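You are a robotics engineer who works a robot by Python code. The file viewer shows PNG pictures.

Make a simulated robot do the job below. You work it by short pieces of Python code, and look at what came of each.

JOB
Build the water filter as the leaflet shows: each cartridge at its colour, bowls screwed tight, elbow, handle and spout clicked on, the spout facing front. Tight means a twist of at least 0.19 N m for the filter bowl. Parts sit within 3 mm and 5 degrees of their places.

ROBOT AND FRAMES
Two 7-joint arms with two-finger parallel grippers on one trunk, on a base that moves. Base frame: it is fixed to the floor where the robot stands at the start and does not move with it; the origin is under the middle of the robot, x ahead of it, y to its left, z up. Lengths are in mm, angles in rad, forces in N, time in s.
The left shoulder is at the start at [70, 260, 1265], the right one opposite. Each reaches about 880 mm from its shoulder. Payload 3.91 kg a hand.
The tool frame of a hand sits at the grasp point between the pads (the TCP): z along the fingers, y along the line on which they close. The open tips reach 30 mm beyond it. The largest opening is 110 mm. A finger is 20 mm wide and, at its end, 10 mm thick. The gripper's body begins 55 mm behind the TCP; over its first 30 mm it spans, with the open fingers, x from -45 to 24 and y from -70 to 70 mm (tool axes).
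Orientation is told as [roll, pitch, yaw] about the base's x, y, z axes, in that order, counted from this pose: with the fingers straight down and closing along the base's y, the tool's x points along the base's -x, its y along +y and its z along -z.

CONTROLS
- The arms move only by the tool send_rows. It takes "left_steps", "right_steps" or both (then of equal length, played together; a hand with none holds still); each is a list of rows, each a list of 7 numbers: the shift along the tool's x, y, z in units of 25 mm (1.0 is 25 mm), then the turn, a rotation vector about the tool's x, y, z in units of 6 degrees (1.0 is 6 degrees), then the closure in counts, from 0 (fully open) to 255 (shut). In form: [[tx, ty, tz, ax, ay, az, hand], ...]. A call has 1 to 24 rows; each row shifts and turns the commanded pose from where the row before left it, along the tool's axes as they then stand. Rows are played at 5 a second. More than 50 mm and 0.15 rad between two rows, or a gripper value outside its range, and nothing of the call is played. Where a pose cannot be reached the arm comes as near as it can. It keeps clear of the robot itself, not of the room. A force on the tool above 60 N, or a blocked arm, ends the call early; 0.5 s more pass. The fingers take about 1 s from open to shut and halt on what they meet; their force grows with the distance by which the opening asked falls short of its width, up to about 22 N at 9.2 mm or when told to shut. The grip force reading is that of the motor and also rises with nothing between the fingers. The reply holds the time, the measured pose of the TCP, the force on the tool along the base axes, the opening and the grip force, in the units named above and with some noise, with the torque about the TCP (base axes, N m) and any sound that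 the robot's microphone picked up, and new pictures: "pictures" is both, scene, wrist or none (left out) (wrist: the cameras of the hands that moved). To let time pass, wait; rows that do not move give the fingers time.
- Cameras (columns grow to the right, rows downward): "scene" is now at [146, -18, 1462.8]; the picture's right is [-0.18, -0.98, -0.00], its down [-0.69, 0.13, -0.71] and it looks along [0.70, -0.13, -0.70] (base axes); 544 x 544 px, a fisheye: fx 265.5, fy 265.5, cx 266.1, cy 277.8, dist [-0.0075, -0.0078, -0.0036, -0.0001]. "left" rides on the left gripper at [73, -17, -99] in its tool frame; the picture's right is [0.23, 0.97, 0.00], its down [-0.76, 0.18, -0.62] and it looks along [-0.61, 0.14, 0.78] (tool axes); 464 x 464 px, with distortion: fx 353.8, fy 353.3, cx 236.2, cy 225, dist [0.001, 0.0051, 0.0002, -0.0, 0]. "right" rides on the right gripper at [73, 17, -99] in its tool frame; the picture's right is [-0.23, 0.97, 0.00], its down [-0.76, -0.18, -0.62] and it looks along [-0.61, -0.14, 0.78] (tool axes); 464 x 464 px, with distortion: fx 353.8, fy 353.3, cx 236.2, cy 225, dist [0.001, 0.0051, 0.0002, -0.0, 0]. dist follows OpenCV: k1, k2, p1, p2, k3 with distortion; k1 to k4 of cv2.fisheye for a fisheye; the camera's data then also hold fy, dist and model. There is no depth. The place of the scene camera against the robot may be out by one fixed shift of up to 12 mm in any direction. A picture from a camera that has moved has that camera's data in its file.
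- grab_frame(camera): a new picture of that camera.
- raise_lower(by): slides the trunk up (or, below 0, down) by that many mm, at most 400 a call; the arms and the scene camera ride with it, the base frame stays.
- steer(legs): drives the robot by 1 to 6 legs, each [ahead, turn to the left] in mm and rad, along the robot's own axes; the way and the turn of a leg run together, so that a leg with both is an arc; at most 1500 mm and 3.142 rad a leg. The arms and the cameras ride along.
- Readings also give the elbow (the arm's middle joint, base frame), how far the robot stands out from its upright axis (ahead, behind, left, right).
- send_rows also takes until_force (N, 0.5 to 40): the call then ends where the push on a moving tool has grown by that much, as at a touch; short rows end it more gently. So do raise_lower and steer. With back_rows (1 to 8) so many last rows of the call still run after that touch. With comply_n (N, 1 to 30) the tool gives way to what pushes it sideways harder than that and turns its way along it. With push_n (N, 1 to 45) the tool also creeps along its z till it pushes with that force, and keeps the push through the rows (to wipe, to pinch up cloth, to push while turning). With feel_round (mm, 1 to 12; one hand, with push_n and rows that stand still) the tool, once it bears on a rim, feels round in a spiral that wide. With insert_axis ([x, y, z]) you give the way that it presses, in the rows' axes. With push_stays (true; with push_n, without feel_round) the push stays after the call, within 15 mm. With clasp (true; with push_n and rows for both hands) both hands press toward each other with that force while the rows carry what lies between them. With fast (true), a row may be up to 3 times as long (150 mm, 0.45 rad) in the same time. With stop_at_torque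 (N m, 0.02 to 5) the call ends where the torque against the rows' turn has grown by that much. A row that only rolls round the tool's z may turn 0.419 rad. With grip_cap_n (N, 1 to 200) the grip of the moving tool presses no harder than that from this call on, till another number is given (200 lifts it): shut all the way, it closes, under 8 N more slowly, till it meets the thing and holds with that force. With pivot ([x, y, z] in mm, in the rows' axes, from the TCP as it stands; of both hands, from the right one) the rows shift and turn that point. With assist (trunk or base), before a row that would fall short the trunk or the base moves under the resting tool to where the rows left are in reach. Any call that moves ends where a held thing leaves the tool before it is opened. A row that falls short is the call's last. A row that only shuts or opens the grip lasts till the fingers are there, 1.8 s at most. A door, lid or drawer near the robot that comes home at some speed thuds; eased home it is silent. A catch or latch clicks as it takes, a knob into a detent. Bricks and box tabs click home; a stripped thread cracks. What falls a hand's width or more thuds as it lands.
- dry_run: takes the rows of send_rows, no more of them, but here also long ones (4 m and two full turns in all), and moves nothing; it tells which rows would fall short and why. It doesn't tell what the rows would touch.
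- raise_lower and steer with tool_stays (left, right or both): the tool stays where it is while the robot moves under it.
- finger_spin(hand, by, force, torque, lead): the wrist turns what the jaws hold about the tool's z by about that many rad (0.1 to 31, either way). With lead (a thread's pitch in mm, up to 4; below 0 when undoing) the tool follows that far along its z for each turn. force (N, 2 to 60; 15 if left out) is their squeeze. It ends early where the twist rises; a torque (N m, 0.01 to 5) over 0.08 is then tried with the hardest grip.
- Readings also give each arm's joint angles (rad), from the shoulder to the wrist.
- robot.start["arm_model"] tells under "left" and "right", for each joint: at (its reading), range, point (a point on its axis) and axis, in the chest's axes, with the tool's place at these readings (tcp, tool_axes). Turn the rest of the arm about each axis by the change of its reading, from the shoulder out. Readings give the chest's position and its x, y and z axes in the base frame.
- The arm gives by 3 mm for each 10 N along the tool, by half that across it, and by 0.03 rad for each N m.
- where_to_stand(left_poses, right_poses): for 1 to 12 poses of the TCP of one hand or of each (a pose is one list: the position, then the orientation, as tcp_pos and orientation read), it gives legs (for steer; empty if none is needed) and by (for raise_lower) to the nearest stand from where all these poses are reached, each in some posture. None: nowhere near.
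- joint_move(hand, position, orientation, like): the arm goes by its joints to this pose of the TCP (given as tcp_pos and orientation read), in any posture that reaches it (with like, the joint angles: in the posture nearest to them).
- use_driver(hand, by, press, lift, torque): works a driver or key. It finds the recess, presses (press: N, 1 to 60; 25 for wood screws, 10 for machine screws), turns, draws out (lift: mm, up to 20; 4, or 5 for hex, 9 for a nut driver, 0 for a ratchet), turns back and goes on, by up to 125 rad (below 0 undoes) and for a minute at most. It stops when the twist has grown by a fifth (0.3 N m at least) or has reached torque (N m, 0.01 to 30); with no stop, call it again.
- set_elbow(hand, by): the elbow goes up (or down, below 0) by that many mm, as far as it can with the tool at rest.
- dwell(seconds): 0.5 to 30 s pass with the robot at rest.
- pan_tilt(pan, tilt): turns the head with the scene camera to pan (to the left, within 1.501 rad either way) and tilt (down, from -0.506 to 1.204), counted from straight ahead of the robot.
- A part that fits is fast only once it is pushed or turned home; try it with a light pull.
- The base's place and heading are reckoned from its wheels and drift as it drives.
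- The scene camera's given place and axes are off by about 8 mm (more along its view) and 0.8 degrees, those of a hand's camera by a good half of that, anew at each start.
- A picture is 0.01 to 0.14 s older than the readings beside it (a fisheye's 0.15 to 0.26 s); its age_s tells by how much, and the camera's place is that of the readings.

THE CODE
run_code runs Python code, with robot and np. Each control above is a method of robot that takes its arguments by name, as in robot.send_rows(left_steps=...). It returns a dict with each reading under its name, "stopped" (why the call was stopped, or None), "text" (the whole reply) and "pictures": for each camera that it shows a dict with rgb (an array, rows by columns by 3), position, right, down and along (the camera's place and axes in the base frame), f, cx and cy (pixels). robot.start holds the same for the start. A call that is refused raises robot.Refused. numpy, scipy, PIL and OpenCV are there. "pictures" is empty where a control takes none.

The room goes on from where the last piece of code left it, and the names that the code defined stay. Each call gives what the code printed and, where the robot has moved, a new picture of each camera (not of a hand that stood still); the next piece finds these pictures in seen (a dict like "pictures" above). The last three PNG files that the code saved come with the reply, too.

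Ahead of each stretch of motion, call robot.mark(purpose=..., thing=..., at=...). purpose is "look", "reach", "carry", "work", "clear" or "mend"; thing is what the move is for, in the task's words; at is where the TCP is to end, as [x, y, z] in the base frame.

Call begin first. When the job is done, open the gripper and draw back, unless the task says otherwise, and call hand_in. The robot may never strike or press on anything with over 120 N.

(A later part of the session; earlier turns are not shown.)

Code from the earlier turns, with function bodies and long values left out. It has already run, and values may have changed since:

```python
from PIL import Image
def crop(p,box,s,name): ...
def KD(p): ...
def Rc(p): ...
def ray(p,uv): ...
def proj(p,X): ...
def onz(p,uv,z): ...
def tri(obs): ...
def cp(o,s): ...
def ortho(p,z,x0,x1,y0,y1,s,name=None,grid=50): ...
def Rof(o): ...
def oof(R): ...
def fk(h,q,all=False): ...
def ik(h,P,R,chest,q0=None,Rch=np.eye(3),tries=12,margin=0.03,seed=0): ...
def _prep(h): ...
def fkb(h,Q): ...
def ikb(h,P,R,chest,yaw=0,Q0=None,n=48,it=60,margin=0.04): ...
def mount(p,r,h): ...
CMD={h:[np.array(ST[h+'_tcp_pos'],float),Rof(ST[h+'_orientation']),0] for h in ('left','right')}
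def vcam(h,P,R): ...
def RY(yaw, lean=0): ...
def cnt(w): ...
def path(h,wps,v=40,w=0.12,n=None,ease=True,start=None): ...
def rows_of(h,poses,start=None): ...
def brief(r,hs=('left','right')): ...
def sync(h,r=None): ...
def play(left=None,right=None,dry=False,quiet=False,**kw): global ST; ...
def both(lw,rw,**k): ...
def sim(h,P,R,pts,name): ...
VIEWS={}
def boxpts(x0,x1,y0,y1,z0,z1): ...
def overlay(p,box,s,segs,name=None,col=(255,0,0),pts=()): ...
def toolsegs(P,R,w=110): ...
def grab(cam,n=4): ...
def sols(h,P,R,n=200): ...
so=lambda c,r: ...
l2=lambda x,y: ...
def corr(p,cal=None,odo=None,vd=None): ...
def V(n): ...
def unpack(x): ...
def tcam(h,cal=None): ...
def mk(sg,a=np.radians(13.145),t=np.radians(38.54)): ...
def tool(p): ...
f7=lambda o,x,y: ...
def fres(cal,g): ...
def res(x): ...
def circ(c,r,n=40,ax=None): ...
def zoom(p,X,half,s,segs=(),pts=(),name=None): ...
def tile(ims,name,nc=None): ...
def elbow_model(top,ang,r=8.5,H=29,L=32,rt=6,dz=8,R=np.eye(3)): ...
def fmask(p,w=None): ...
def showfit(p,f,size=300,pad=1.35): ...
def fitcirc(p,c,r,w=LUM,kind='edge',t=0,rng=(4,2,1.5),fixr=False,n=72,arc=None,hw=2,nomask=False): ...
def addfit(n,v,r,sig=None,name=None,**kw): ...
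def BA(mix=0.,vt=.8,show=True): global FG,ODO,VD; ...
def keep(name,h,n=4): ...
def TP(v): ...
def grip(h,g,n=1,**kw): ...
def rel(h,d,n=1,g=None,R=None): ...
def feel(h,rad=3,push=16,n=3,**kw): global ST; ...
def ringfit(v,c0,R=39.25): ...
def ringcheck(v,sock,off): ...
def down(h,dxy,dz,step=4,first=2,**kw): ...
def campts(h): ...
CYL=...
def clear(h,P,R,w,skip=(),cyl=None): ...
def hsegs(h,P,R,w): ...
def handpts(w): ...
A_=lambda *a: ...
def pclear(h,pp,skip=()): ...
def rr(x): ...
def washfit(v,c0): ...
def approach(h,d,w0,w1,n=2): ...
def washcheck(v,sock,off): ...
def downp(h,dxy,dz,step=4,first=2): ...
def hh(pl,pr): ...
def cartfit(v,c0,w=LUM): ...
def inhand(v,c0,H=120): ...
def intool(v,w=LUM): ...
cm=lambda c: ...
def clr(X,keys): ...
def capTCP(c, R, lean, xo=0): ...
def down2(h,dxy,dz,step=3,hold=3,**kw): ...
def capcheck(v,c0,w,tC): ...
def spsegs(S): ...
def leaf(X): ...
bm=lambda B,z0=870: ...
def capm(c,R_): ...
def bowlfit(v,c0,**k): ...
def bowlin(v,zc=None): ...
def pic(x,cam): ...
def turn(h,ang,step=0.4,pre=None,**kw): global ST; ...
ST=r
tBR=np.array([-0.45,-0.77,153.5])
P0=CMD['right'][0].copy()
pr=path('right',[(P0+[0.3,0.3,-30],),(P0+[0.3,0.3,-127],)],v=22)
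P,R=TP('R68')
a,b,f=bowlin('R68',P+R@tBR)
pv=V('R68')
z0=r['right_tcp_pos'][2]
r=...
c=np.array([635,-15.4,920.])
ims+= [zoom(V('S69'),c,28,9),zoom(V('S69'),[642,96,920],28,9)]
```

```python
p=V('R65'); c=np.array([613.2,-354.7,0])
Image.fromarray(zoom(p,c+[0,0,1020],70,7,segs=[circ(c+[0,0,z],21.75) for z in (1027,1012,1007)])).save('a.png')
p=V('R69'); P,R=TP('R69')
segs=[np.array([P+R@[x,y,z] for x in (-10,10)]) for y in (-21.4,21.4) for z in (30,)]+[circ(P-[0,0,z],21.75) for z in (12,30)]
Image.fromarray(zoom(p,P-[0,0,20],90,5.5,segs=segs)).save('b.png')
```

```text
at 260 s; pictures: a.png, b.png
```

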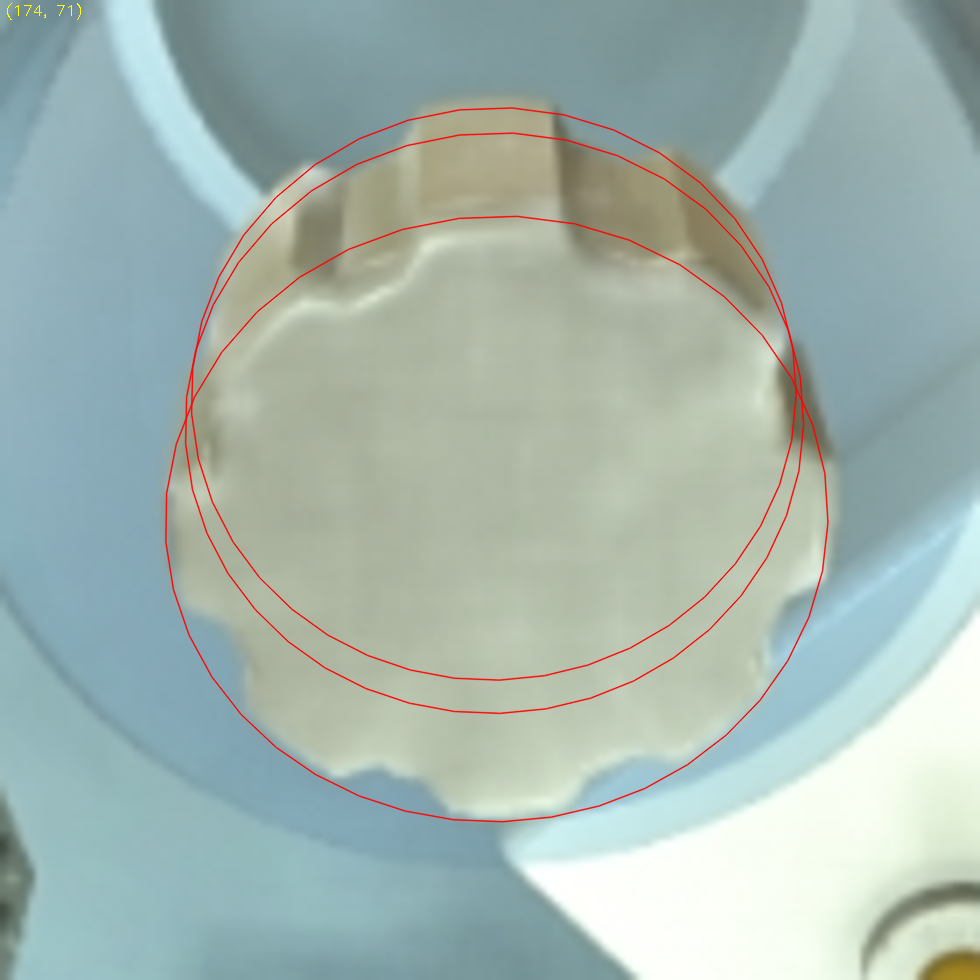

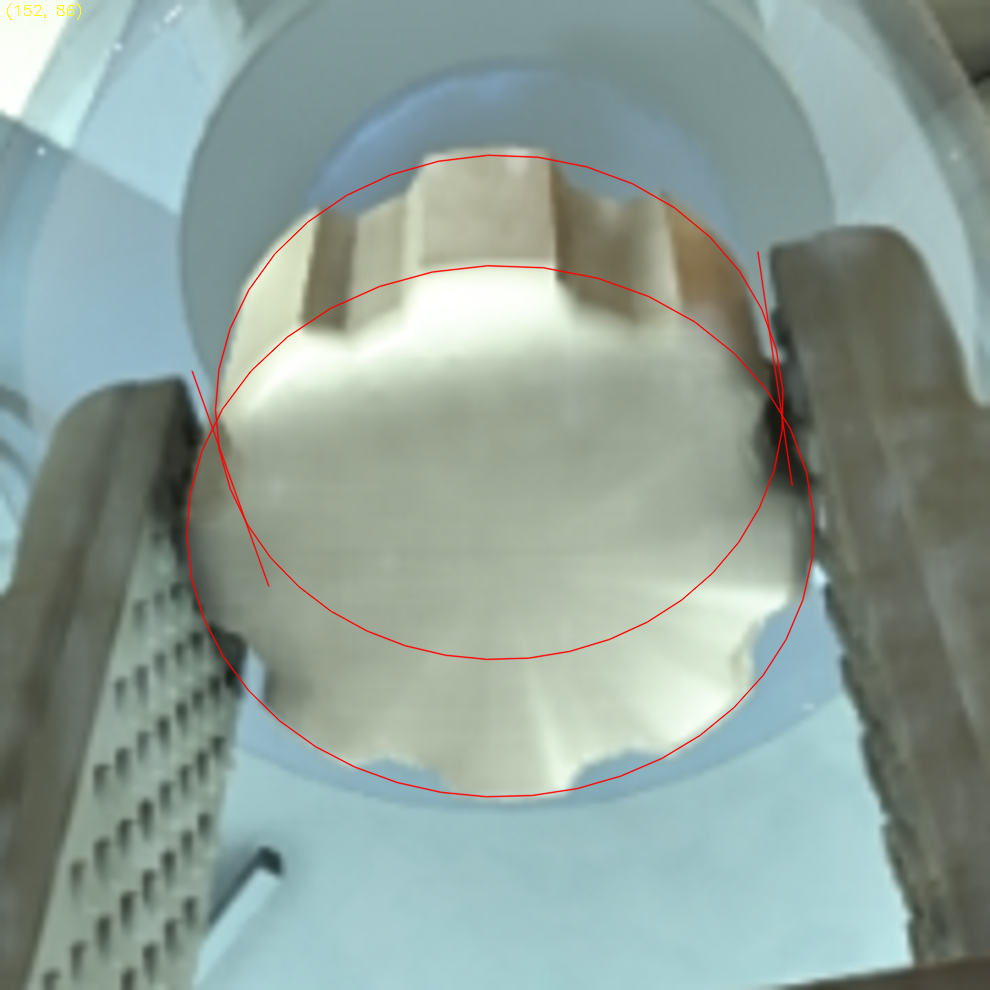

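```python
def back(h,ang,lift=2.0,w=55,dxy=(0,0)):
    global ST
    n=int(np.ceil(ang/0.415)); g=cnt(w)
    d=[float(a) for a in CMD[h][1].T@np.array([dxy[0],dxy[1],lift])/25]
    rows=[[0,0,0,0,0,0,g],d+[0,0,float(-0.1/np.radians(6)),g]]
    ang-=0.1; n=int(np.ceil(ang/0.415))
    rows+=[[0,0,0,0,0,float(-ang/n/np.radians(6)),g]]*n
    r=robot.send_rows(**{h+'_steps':rows}); ST=r; CMD[h][2]=g
    brief(r,[h]); sync(h,r); return r
def knobview(v,name='b.png',dz=13):
    p=V(v); P,R=TP(v)
    Image.fromarray(zoom(p,P-[0,0,20],90,4,segs=[circ(P-[0,0,z],21.75) for z in (dz,dz+20)])).save(name)
r=back('right',5.65)
keep('R70','right'); print(TP('R70')[0].round(1)); knobview('R70')
```

```text
right tcp [636.2, -15.4, 1085.3] ori [-0.001, 0.0, 0.118] err [ 1.7  1.3 -2.5] F [0.6, 0.0, -0.1] M [-0.01, 0.01, 0.01] w 54.5 gf 0.0 q [ 2.27 -0.06 -2.15  2.02 -0.73  0.39 -2.79]
t 264.3 chest [225.5, -0.5, 1267.6] stopped: None ["right joints allow a turn about the tool's z of: [5.934, -0.175]"]
[ 635.3  -16.6 1085.7]
at 264 s; pictures: scene, right, b.png
```

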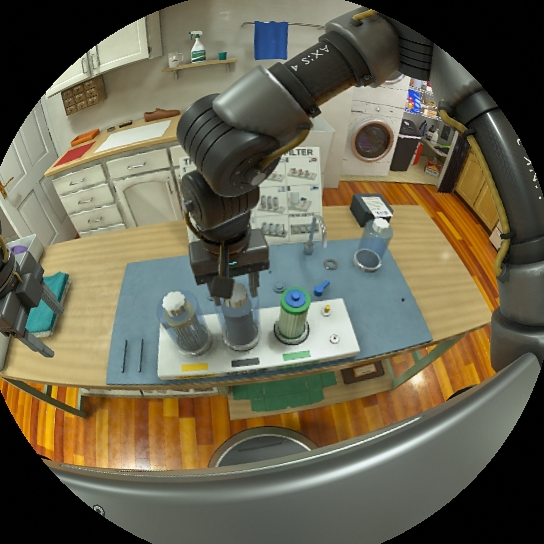

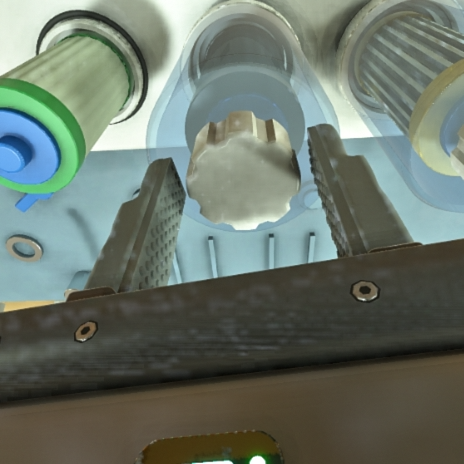

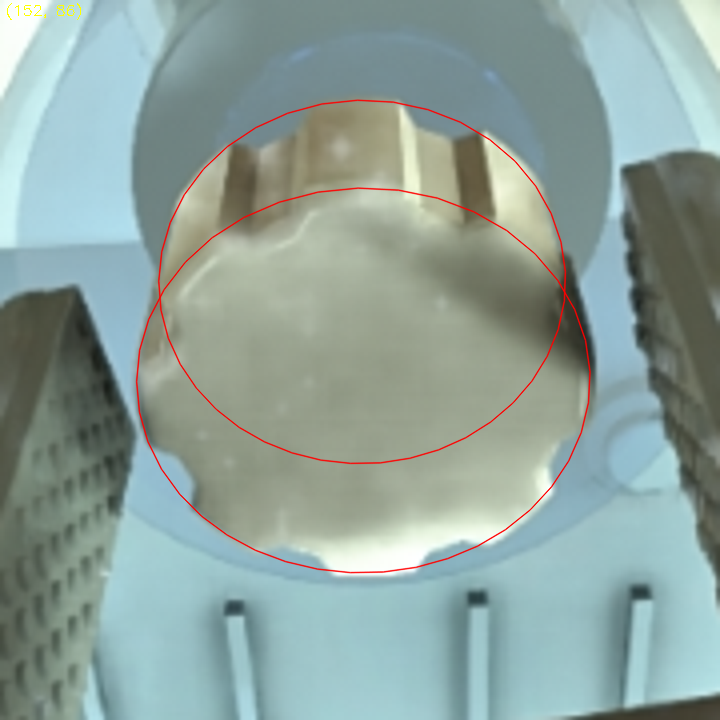

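```python
def stroke(h,ang,step=0.405,push=4,tq=0.15):
    grip(h,cnt(28),1,quiet=True)
    return turn(h,ang,step,push_n=push,stop_at_torque=tq)
r=stroke('right',5.65)
keep('R71','right'); print(TP('R71')[0].round(1)); knobview('R71')
```

```text
right tcp [636.7, -16.7, 1084.7] ori [0.0, -0.004, 0.751] err [ 0.5 -1.3 -0.6] F [0.3, 2.2, 2.6] M [-0.03, -0.01, 0.06] w 43.1 gf 21.5 q [ 1.9   0.06 -1.67  1.98 -1.36  0.26  2.75]
t 268.4 chest [225.8, -0.4, 1267.7] stopped: None ["right joints allow a turn about the tool's z of: [0.175, -5.76]"]
["right joints allow a turn about the tool's z of: [0.175, -5.76]"]
[ 635.7  -16.4 1084.3]
at 268 s; pictures: scene, right, b.png
```

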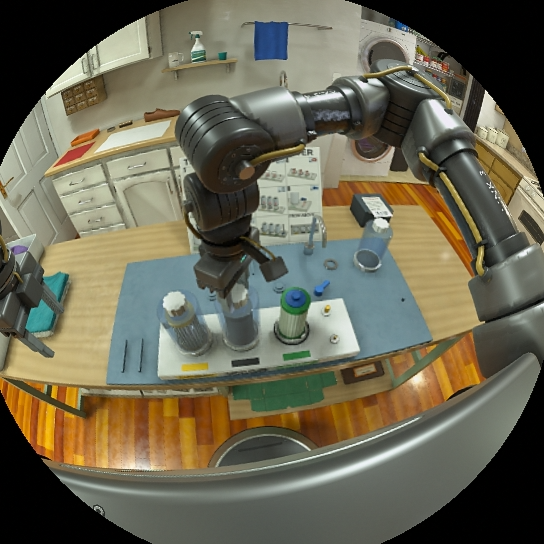

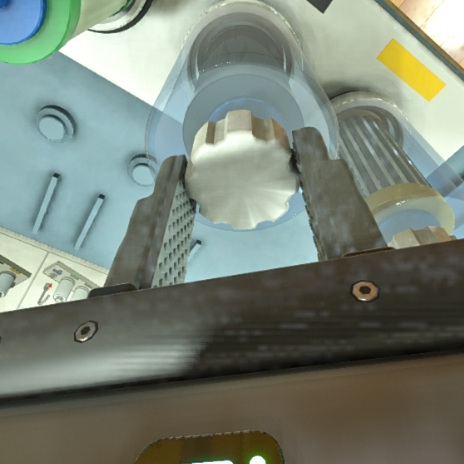

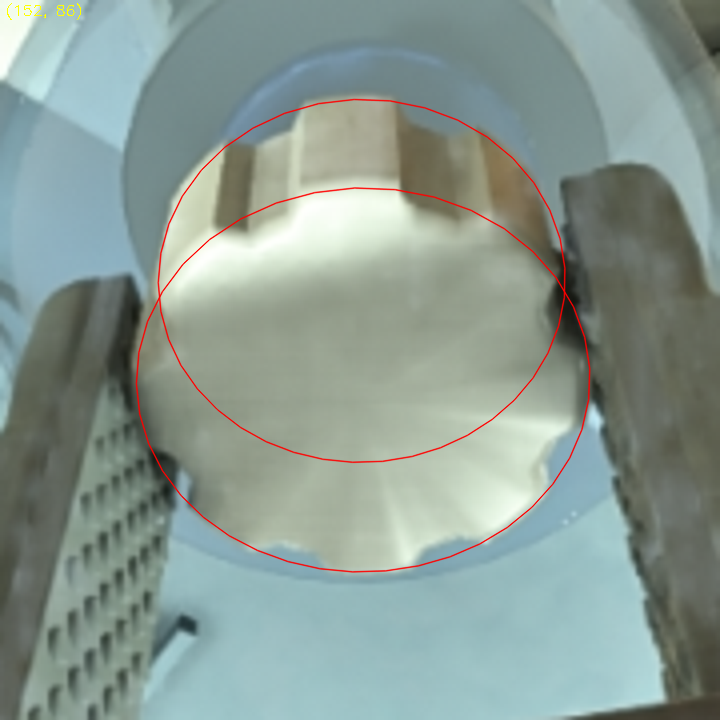

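```python
r=back('right',5.65,lift=2.0)
r=stroke('right',5.65)
keep('R72','right'); print(TP('R72')[0].round(1)); knobview('R72')
```

```text
right tcp [636.2, -16.7, 1085.1] ori [0.0, 0.0, 0.116] err [-0.5  0.   0.4] F [-0.7, -0.3, 1.6] M [0.0, 0.01, 0.04] w 55.0 gf 0.0 q [ 2.24 -0.05 -2.13  2.02 -0.77  0.38 -2.8 ]
t 272.2 chest [225.1, -0.5, 1268.0] stopped: None ["right joints allow a turn about the tool's z of: [5.76, -0.175]"]
right tcp [635.9, -16.7, 1082.0] ori [0.0, 0.001, 0.743] err [-0.3  0.  -3.1] F [-0.7, 0.1, 3.0] M [0.01, 0.01, 0.01] w 42.7 gf 21.9 q [ 1.88  0.06 -1.66  1.98 -1.38  0.26  2.76]
t 276.6 chest [225.2, -0.6, 1268.1] stopped: None ["right joints allow a turn about the tool's z of: [0.175, -5.76]"]
["right joints allow a turn about the tool's z of: [0.175, -5.76]"]
[ 635.2  -16.8 1081.6]
at 277 s; pictures: scene, b.png
```

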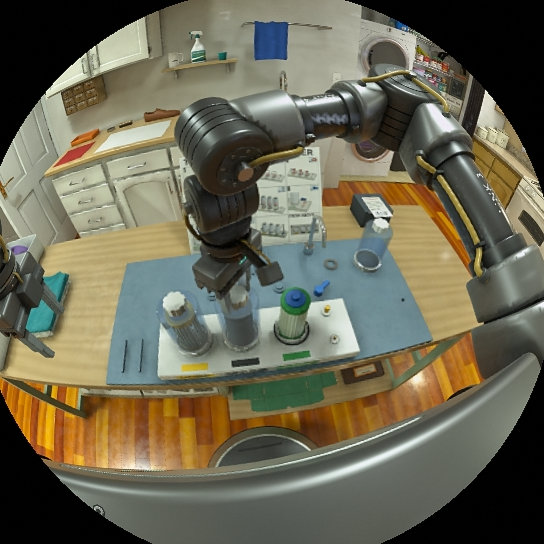

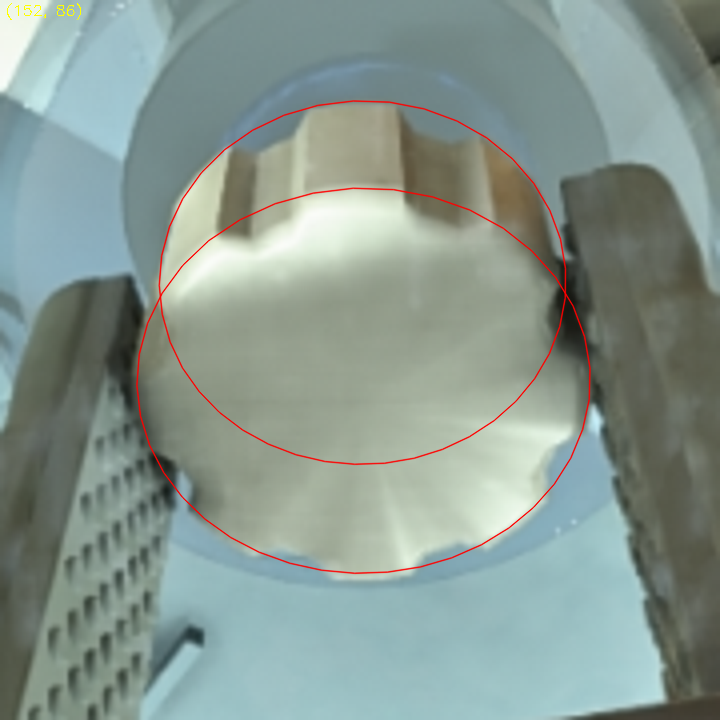

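```python
def rolls(h,angs,**kw):
    global ST
    g=CMD[h][2]; y0=oof(CMD[h][1])[2]
    r=robot.send_rows(**{h+'_steps':[[0,0,0,0,0,float(a/np.radians(6)),g] for a in angs]},**kw); ST=r
    brief(r,[h]); sync(h,r); print('turned',round((y0-r[h+'_orientation'][2])%(2*np.pi),3),'of',round(sum(angs),2)); return r
r=back('right',5.65,lift=2.5)
grip('right',cnt(28),1,quiet=True)
r=rolls('right',[.4]*6+[.3,.2]+[.15]*16,push_n=3,stop_at_torque=0.12)
```

```text
right tcp [636.5, -15.6, 1083.9] ori [-0.001, -0.002, 0.12] err [0.6 1.1 1.9] F [-0.2, -0.5, 0.4] M [-0.01, -0.01, 0.0] w 54.8 gf 0.0 q [ 2.22 -0.04 -2.11  2.02 -0.8   0.36 -2.81]
t 280.5 chest [226.5, 0.2, 1270.3] stopped: None ["right joints allow a turn about the tool's z of: [5.76, -0.175]"]
right tcp [636.8, -15.7, 1079.2] ori [0.001, -0.003, 1.099] err [ 0.3 -0.1 -4.7] F [0.4, 0.1, 2.0] M [-0.04, 0.03, 0.04] w 43.0 gf 22.0 q [ 1.88  0.06 -1.67  1.98 -1.37  0.25  2.4 ]
t 286.3 chest [226.3, 0.1, 1270.3] stopped: None ["right joints allow a turn about the tool's z of: [0.524, -5.411]"]
turned 5.304 of 5.3
at 286 s; pictures: scene, right
```

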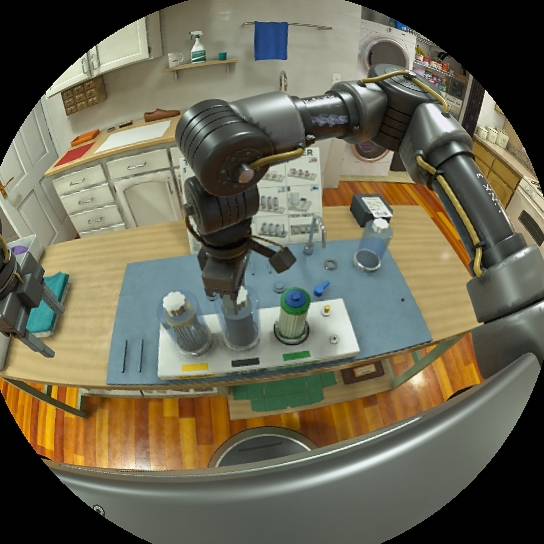

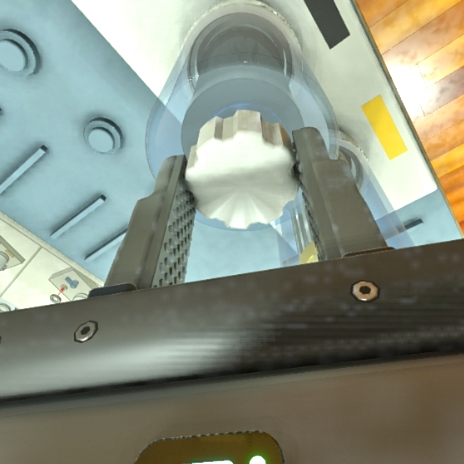

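```python
keep('R73','right',8); keep('S73','scene',10); print(TP('R73')[0].round(1)); knobview('R73','b.png')
p=V('S73')
tile([zoom(p,c,26,11,segs=[circ([c[0],c[1],z],43) for z in (909,924.6)]) for c in ([641.8,96,915],[635.3,-15.8,915])]+[zoom(p,c,26,11,segs=[circ([c[0],c[1],1066],21.75)]) for c in ([641.8,96,1066],[635.3,-15.8,1066])],'a.png',2)
```

```text
[ 635.8  -15.9 1079.8]
at 286 s; pictures: b.png, a.png
```

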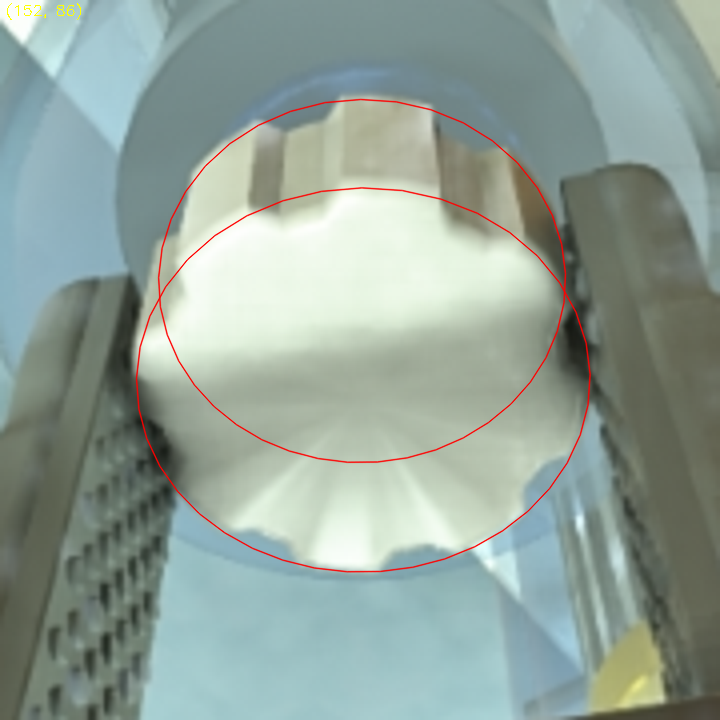

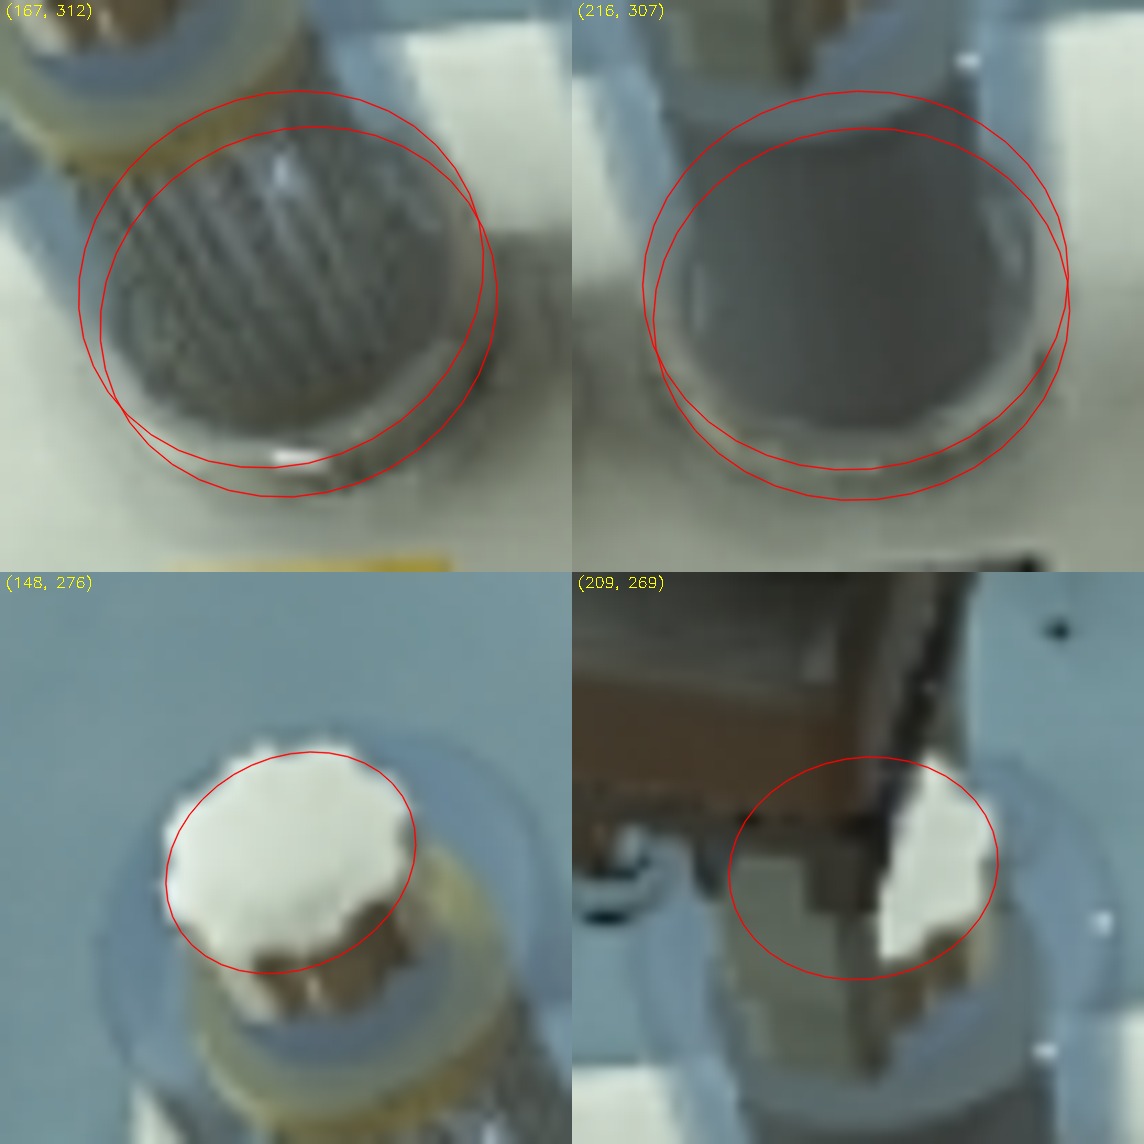

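```python
r=rolls('right',[.075]*6,stop_at_torque=0.25)
```

```text
right tcp [637.1, -15.8, 1079.0] ori [0.001, 0.003, 0.655] err [ 0.3 -0.1 -0.2] F [0.2, -1.0, 2.1] M [0.02, 0.01, 0.23] w 43.0 gf 21.8 q [ 1.98  0.04 -1.8   1.99 -1.21  0.3   2.87]
t 287.9 chest [225.9, -0.1, 1267.9] stopped: None ["right joints allow a turn about the tool's z of: [0.175, -5.934]"]
turned 0.444 of 0.45
at 288 s; pictures: scene, right
```

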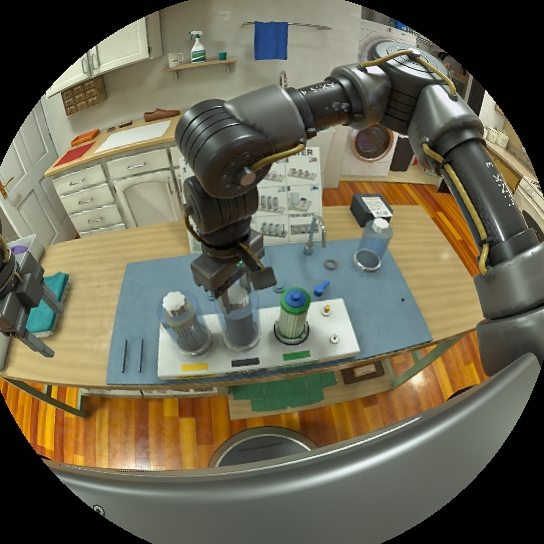

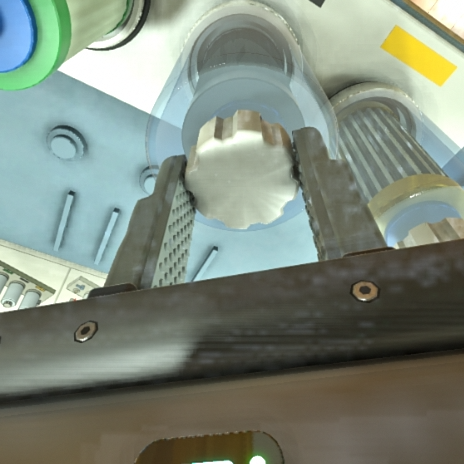

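```python
keep('R74','right')
r=rolls('right',[.035]*4,stop_at_torque=0.08)
keep('R75','right')
tile([np.array(Image.fromarray(VIEWS[v]['rgb']).crop((165,90,320,245)).resize((465,465),Image.BICUBIC)) for v in ('R73','R74','R75')],'a.png')
```

```text
right tcp [637.2, -15.9, 1078.9] ori [0.0, 0.004, 0.536] err [ 0.1 -0.1 -0.1] F [0.1, 0.3, 0.1] M [-0.01, -0.02, -0.25] w 43.0 gf 21.9 q [ 1.98  0.04 -1.79  1.99 -1.22  0.29  2.98]
t 289.3 chest [225.9, 0.1, 1267.9] stopped: stopped in row 4 (right hand): the torque grew by the amount asked; the commanded pose is now the measured one ["right joints allow a turn about the tool's z of: [0.0, -6.109]", 'stopped in row 4 (right hand): the torque grew by the amount asked; the commanded pose is now the measured one']
turned 0.119 of 0.14
at 289 s; pictures: scene, right, a.png
```

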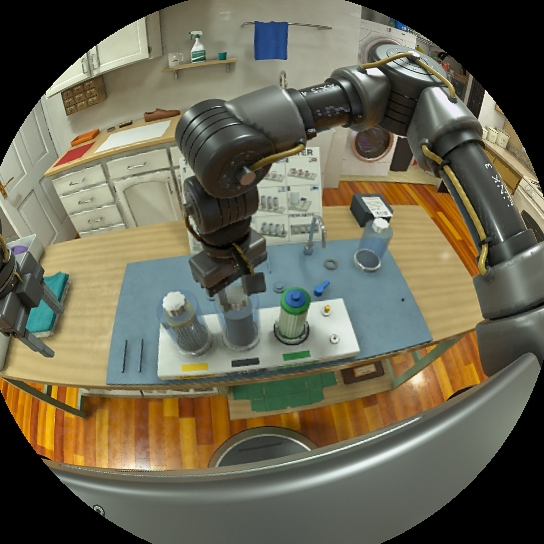

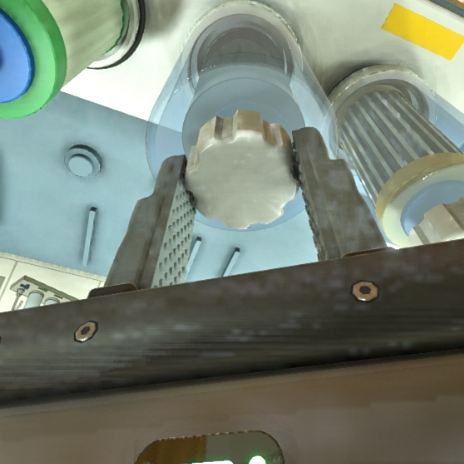

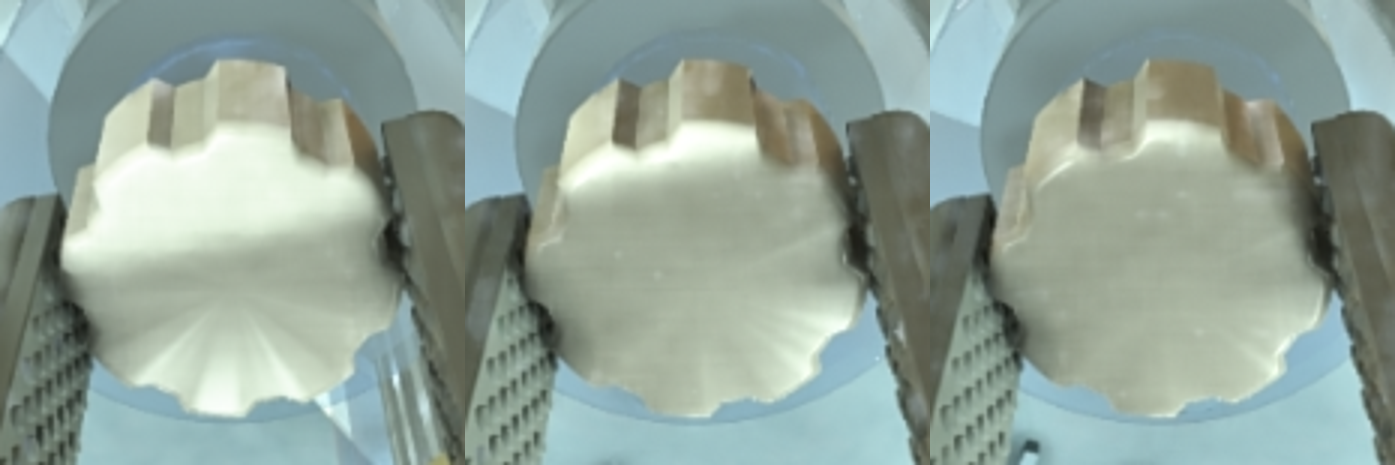

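```python
CYL['bowlK']=[635,-15.5,42,1048]; CYL['knobK']=[635,-15.5,24,1068]
P0,R0,g0=CMD['right']; y0=oof(R0)[2]
o=[(P0,R0,cnt(58))]
p1=path('right',[(P0+[1,-1,30],RY(y0+.12),cnt(62)),([660,-90,1135],RY(1.0)),([790,-385,1115],RY(2.1)),([815,-421.8,1073],RY(2.3),cnt(62))],v=42,w=.135,start=o[0])
print(len(p1),pclear('right',p1[2:],skip=('knobK','bowlK')),[ (p[0].round().tolist()) for p in p1])
play(right=o+p1,dry=True)
```

```text
15 (16, 'knobF', [815.0, -422.0, 1073.0]) [[638.0, -16.0, 1100.0], [641.0, -24.0, 1119.0], [649.0, -53.0, 1130.0], [659.0, -87.0, 1135.0], [670.0, -118.0, 1135.0], [682.0, -151.0, 1134.0], [696.0, -187.0, 1133.0], [711.0, -223.0, 1132.0], [727.0, -260.0, 1130.0], [744.0, -296.0, 1127.0], [760.0, -330.0, 1123.0], [777.0, -361.0, 1119.0], [792.0, -389.0, 1114.0], [808.0, -412.0, 1088.0], [815.0, -422.0, 1073.0]]
right 16 rows; every row is in reach
at 289 s; pictures: scene
```

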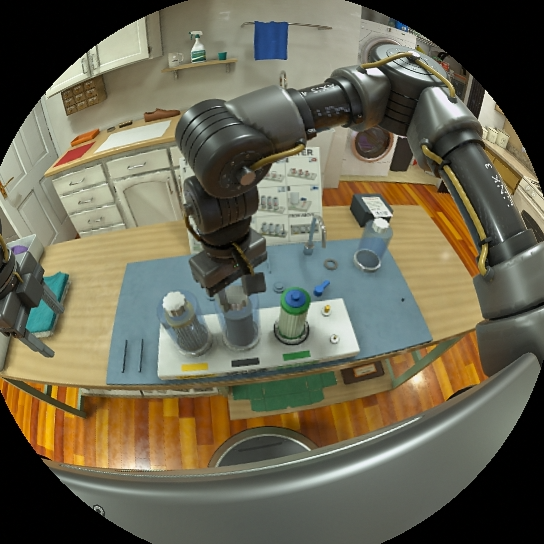

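```python
robot.mark(purpose='clear',thing='second filter bowl',at=[641,-24,1119])
play(right=o,quiet=True)
robot.mark(purpose='reach',thing='third filter bowl',at=[815,-422,1040])
r=play(right=p1)
keep('R76','right'); P,R=TP('R76'); print(P.round(1))
f=bowlfit('R76',[815,-421.8,885.6]); print(f['c'].round(1),f['r'],f['rms'],f['n'])
tile([showfit(V('R76'),f,450),zoom(V('R76'),[815,-421.8,1020],70,3.2,segs=[circ([f['c'][0],f['c'][1],1027],21.75)])],'a.png')
```

```text
right tcp [816.1, -418.5, 1074.5] ori [-0.004, 0.0, 2.309] err [1.1 3.3 1.5] F [0.6, -0.4, -0.3] M [-0.01, 0.0, 0.02] w 62.2 gf 0.0 q [ 2.06  0.66 -2.34  1.38 -1.19  0.46 -0.07]
t 293.5 chest [225.9, 0.4, 1268.1] stopped: None ["right joints allow a turn about the tool's z of: [3.142, -2.967]"]
[ 815.9 -418.4 1074. ]
[ 815.5 -421.8  885.6] 37.000169092045695 0.054178024582448796 95
at 294 s; pictures: scene, right, a.png
```

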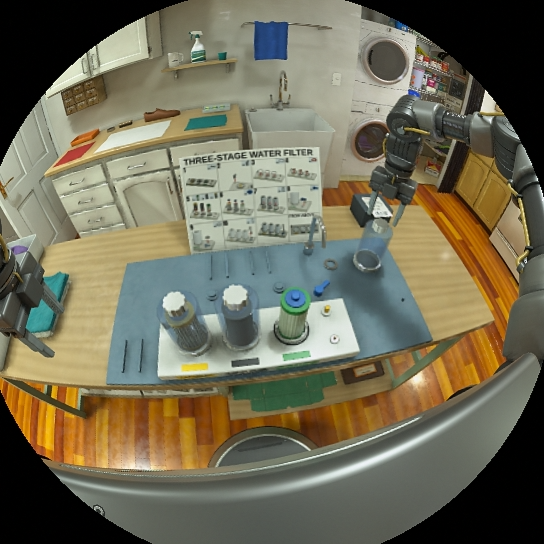

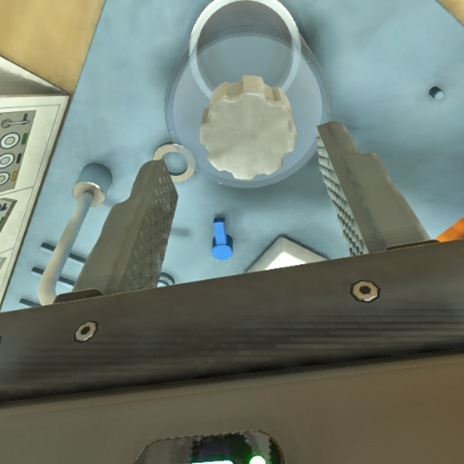

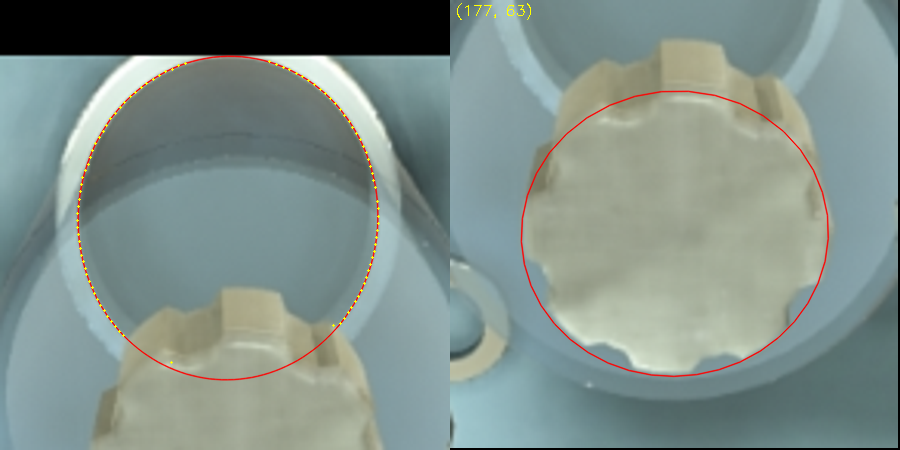

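```python
CMD['right'][0]=np.array([815.9,-418.4,1074.0]); CMD['right'][1]=RY(2.309)
pr=path('right',[([815.5,-421.4,1060],None,cnt(60)),([815.5,-421.4,1040],None,cnt(58))],v=12)
pr+= [(pr[-1][0],pr[-1][1],cnt(58))]+[(pr[-1][0],pr[-1][1],cnt(28))]
r=play(right=pr)
keep('R77','right'); P,R=TP('R77'); a,b,f=bowlin('R77'); print(a.round(2),b.round(2),f['r'],f['n'],f['rms'],P.round(1))
tile([showfit(V('R77'),f,450)],'a.png')
```

```text
right tcp [816.4, -422.6, 1038.6] ori [-0.002, -0.002, 2.309] err [ 0.9 -1.2 -1.4] F [-0.8, 0.6, 0.4] M [-0.02, 0.05, 0.01] w 42.8 gf 21.8 q [ 1.96  0.68 -2.28  1.36 -1.19  0.39 -0.1 ]
t 295.5 chest [225.9, -0.2, 1267.9] stopped: None ["right joints allow a turn about the tool's z of: [3.142, -2.967]"]
[ -1.34   0.09 154.5 ] [ -1.24   0.12 154.16] 37.04936444548324 121 0.05681862460496495 [ 816.7 -423.2 1039. ]
at 296 s; pictures: scene, right, a.png
```

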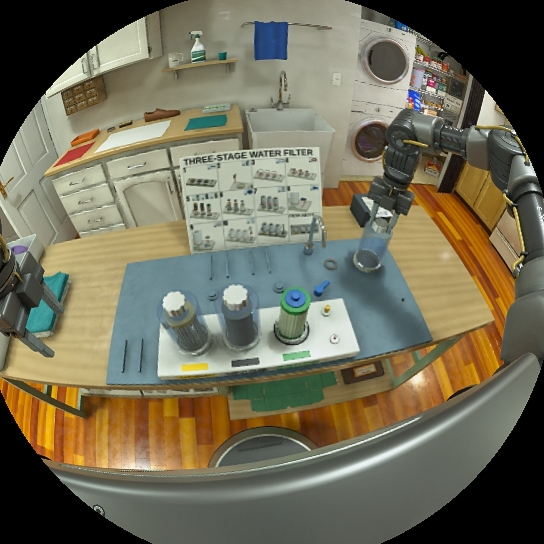

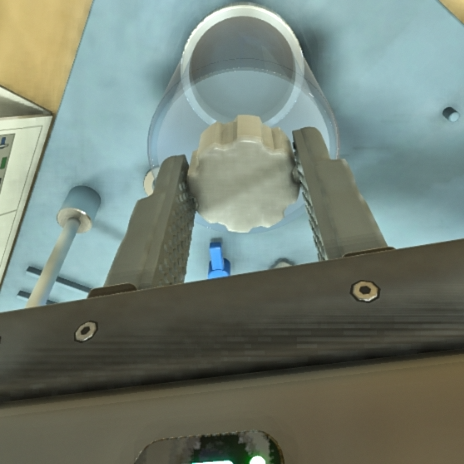

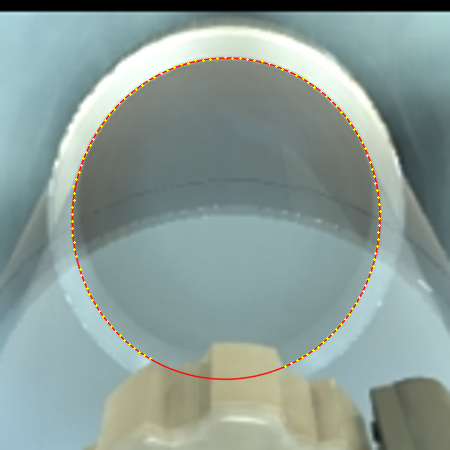

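```python
CYL.pop('bowlF'); CYL.pop('knobF')
tBR=np.array([-1.2,0.1,153.8]); Y=4.7
CMD['right'][0]=np.array([816.0,-422.0,1039.5])
tg=np.array([628.9,-127.6,0])-RY(Y)@[tBR[0],tBR[1],0]; tg[2]=1225
pr=path('right',[([813,-420,1095],RY(2.5)),([770,-380,1198],RY(3.2)),([700,-275,1230],RY(3.95)),(tg,RY(Y))],v=40,w=.14)
print(len(pr),[(int(p[0][0]),int(p[0][1]),int(p[0][2]-169.4)) for p in pr])
robot.mark(purpose='carry',thing='third filter bowl',at=[628,-127,1089])
r=play(right=pr)
keep('R78','right'); P,R=TP('R78'); a,b,f=bowlin('R78',P+R@tBR); print(a.round(2),b.round(2),f['r'],f['n'],f['rms'],P.round(1),'foot',(P+R@(a+[0,0,15.6])).round(1))
pv=V('R78'); f2=fitcirc(pv,[628.5,-127.4,1032],20,w=[1,0,-1],rng=(6,3,2)); print(f2['c'].round(1),f2['r'],f2['n'])
tile([showfit(pv,f,500),showfit(pv,f2,500)],'a.png')
```

```text
19 [(815, -421, 895), (812, -419, 929), (807, -415, 955), (800, -409, 978), (791, -401, 998), (781, -391, 1015), (771, -381, 1027), (760, -369, 1036), (749, -353, 1044), (736, -334, 1051), (723, -314, 1056), (710, -292, 1059), (697, -270, 1060), (684, -247, 1060), (672, -222, 1060), (659, -196, 1059), (647, -168, 1058), (634, -139, 1056), (628, -126, 1055)]
right tcp [628.8, -127.6, 1225.1] ori [0.001, 0.002, -1.582] err [-0.  -1.2  0.1] F [1.2, 0.4, -1.7] M [0.01, -0.03, -0.03] w 42.8 gf 22.0 q [ 2.46  0.34 -1.95  2.13 -1.06  0.67 -1.32]
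t 299.8 chest [226.0, -0.2, 1267.9] stopped: None ["right joints allow a turn about the tool's z of: [4.363, -1.745]"]
[ -1.13   0.17 153.8 ] [ -1.23   0.15 154.16] 36.94780016090627 98 0.06111618369565212 [ 628.7 -127.7 1225.2] foot [ 629.4 -128.4 1055.8]
[ 629.  -127.6 1032. ] 19.82631422033614 72
at 300 s; pictures: scene, right, a.png
```

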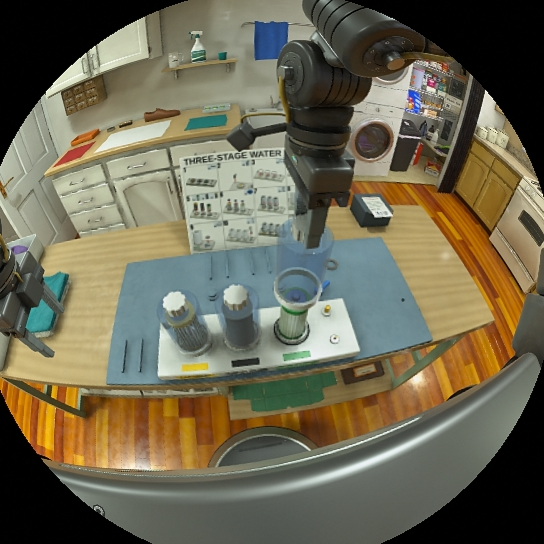

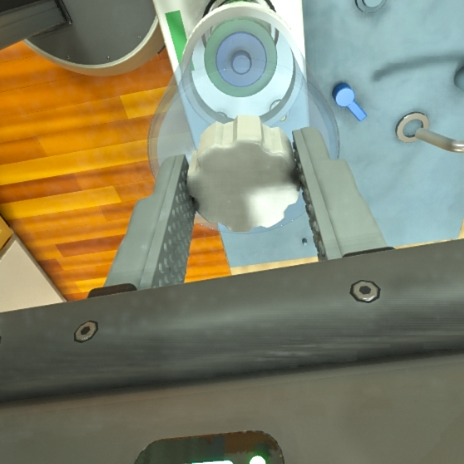

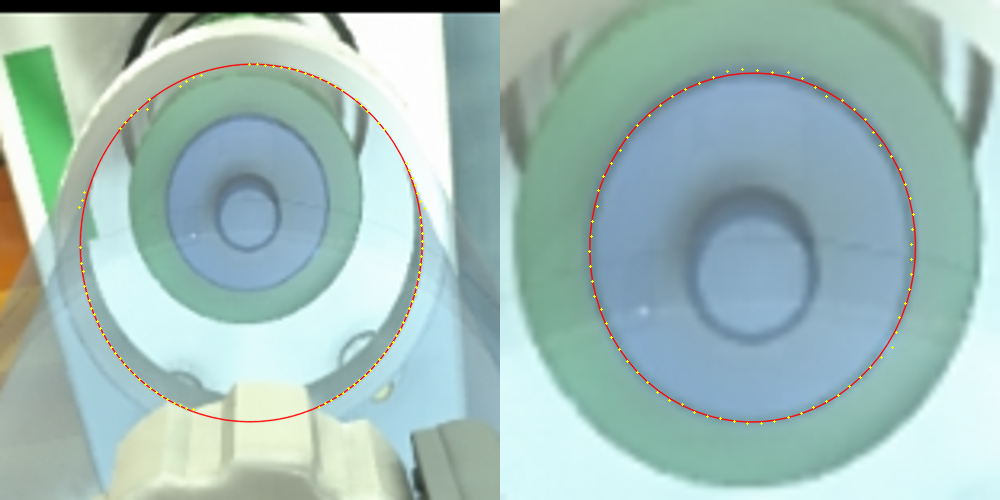

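```python
tBR=np.array([-1.15,0.15,153.9]); P0=CMD['right'][0].copy()
pr=path('right',[(P0+[-0.3,0.3,-30],),(P0+[-0.3,0.3,-128],)],v=22)
r=play(right=pr)
keep('R79','right'); P,R=TP('R79'); ft=P+R@(tBR+[0,0,15.6]); print('foot',ft.round(1))
e=np.array([628.8,-127.6])-ft[:2]
if np.linalg.norm(e)<2.5:
    r=down('right',0.6*e,11,step=2.5,first=2,until_force=3); print('foot z',r['right_tcp_pos'][2]-169.5)
print(robot.dry_run(right_steps=[[0,0,0,0,0,3.8,CMD['right'][2]]]*10)['text'])
```

```text
right tcp [631.3, -126.9, 1096.7] ori [0.002, 0.001, -1.581] err [ 2.8 -0.8 -0.3] F [-0.1, 0.4, -1.9] M [0.0, 0.0, -0.02] w 42.7 gf 22.1 q [ 2.18  0.29 -2.04  2.24 -1.    0.3  -1.23]
t 301.7 chest [225.3, -0.0, 1269.0] stopped: None ["right joints allow a turn about the tool's z of: [4.189, -1.745]"]
foot [ 630.4 -127.4  927.6]
right tcp [628.2, -125.9, 1089.3] ori [0.004, 0.001, -1.581] err [0.6 0.3 3.3] F [0.4, 0.1, -3.8] M [0.02, 0.07, -0.01] w 42.7 gf 22.3 q [ 2.17  0.29 -2.04  2.24 -1.    0.28 -1.23]
t 303.3 chest [225.3, -0.1, 1268.9] stopped: stopped in row 5 (right hand): the force on the tool changed by as much as was asked; the commanded pose now lies on the row's line, as far along as the tool got ["right joints allow a turn about the tool's z of: [4.189, -1.745]", "stopped in row 5 (right hand): the force on the tool changed by as much as was asked; the commanded pose now lies on the row's line, as far along as the tool got"]
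foot z 919.8
every row is in reach
at 303 s; pictures: scene, right
```

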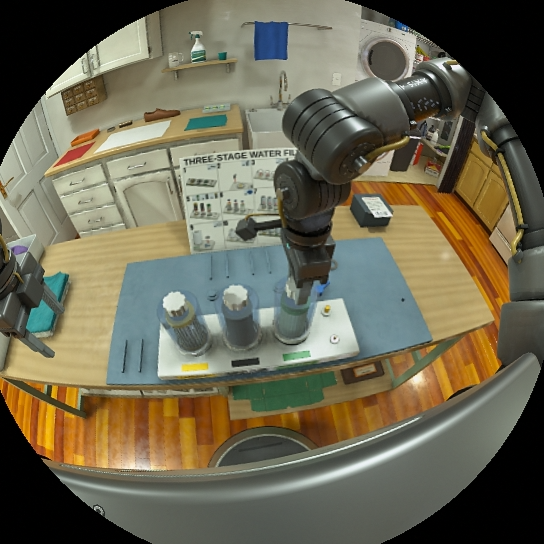

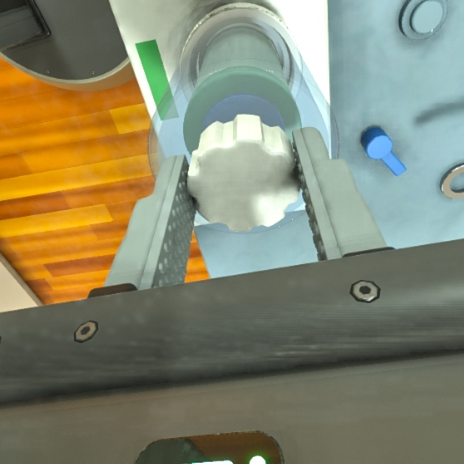

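```python
keep('R80','right')
robot.mark(purpose='work',thing='third filter bowl',at=[628,-127,1079])
try:
    r=turn('right',4.0,0.4,push_n=5,stop_at_torque=0.15,pivot=[-1.1,0.1,0])
except robot.Refused as e:
    print('refused',e)
keep('R81','right'); print(TP('R81')[0].round(1)); knobview('R81')
```

```text
right tcp [628.7, -129.4, 1086.8] ori [0.004, 0.001, 0.701] err [ 0.5 -3.5 -2.5] F [-1.0, 0.8, 0.9] M [-0.02, -0.07, 0.05] w 42.7 gf 21.4 q [ 2.04  0.34 -1.86  2.24 -1.2   0.27  2.76]
t 305.9 chest [225.0, 0.1, 1269.0] stopped: None ["right joints allow a turn about the tool's z of: [0.175, -5.76]"]
["right joints allow a turn about the tool's z of: [0.175, -5.76]"]
[ 628.5 -129.4 1086.7]
at 306 s; pictures: scene, right, b.png
```

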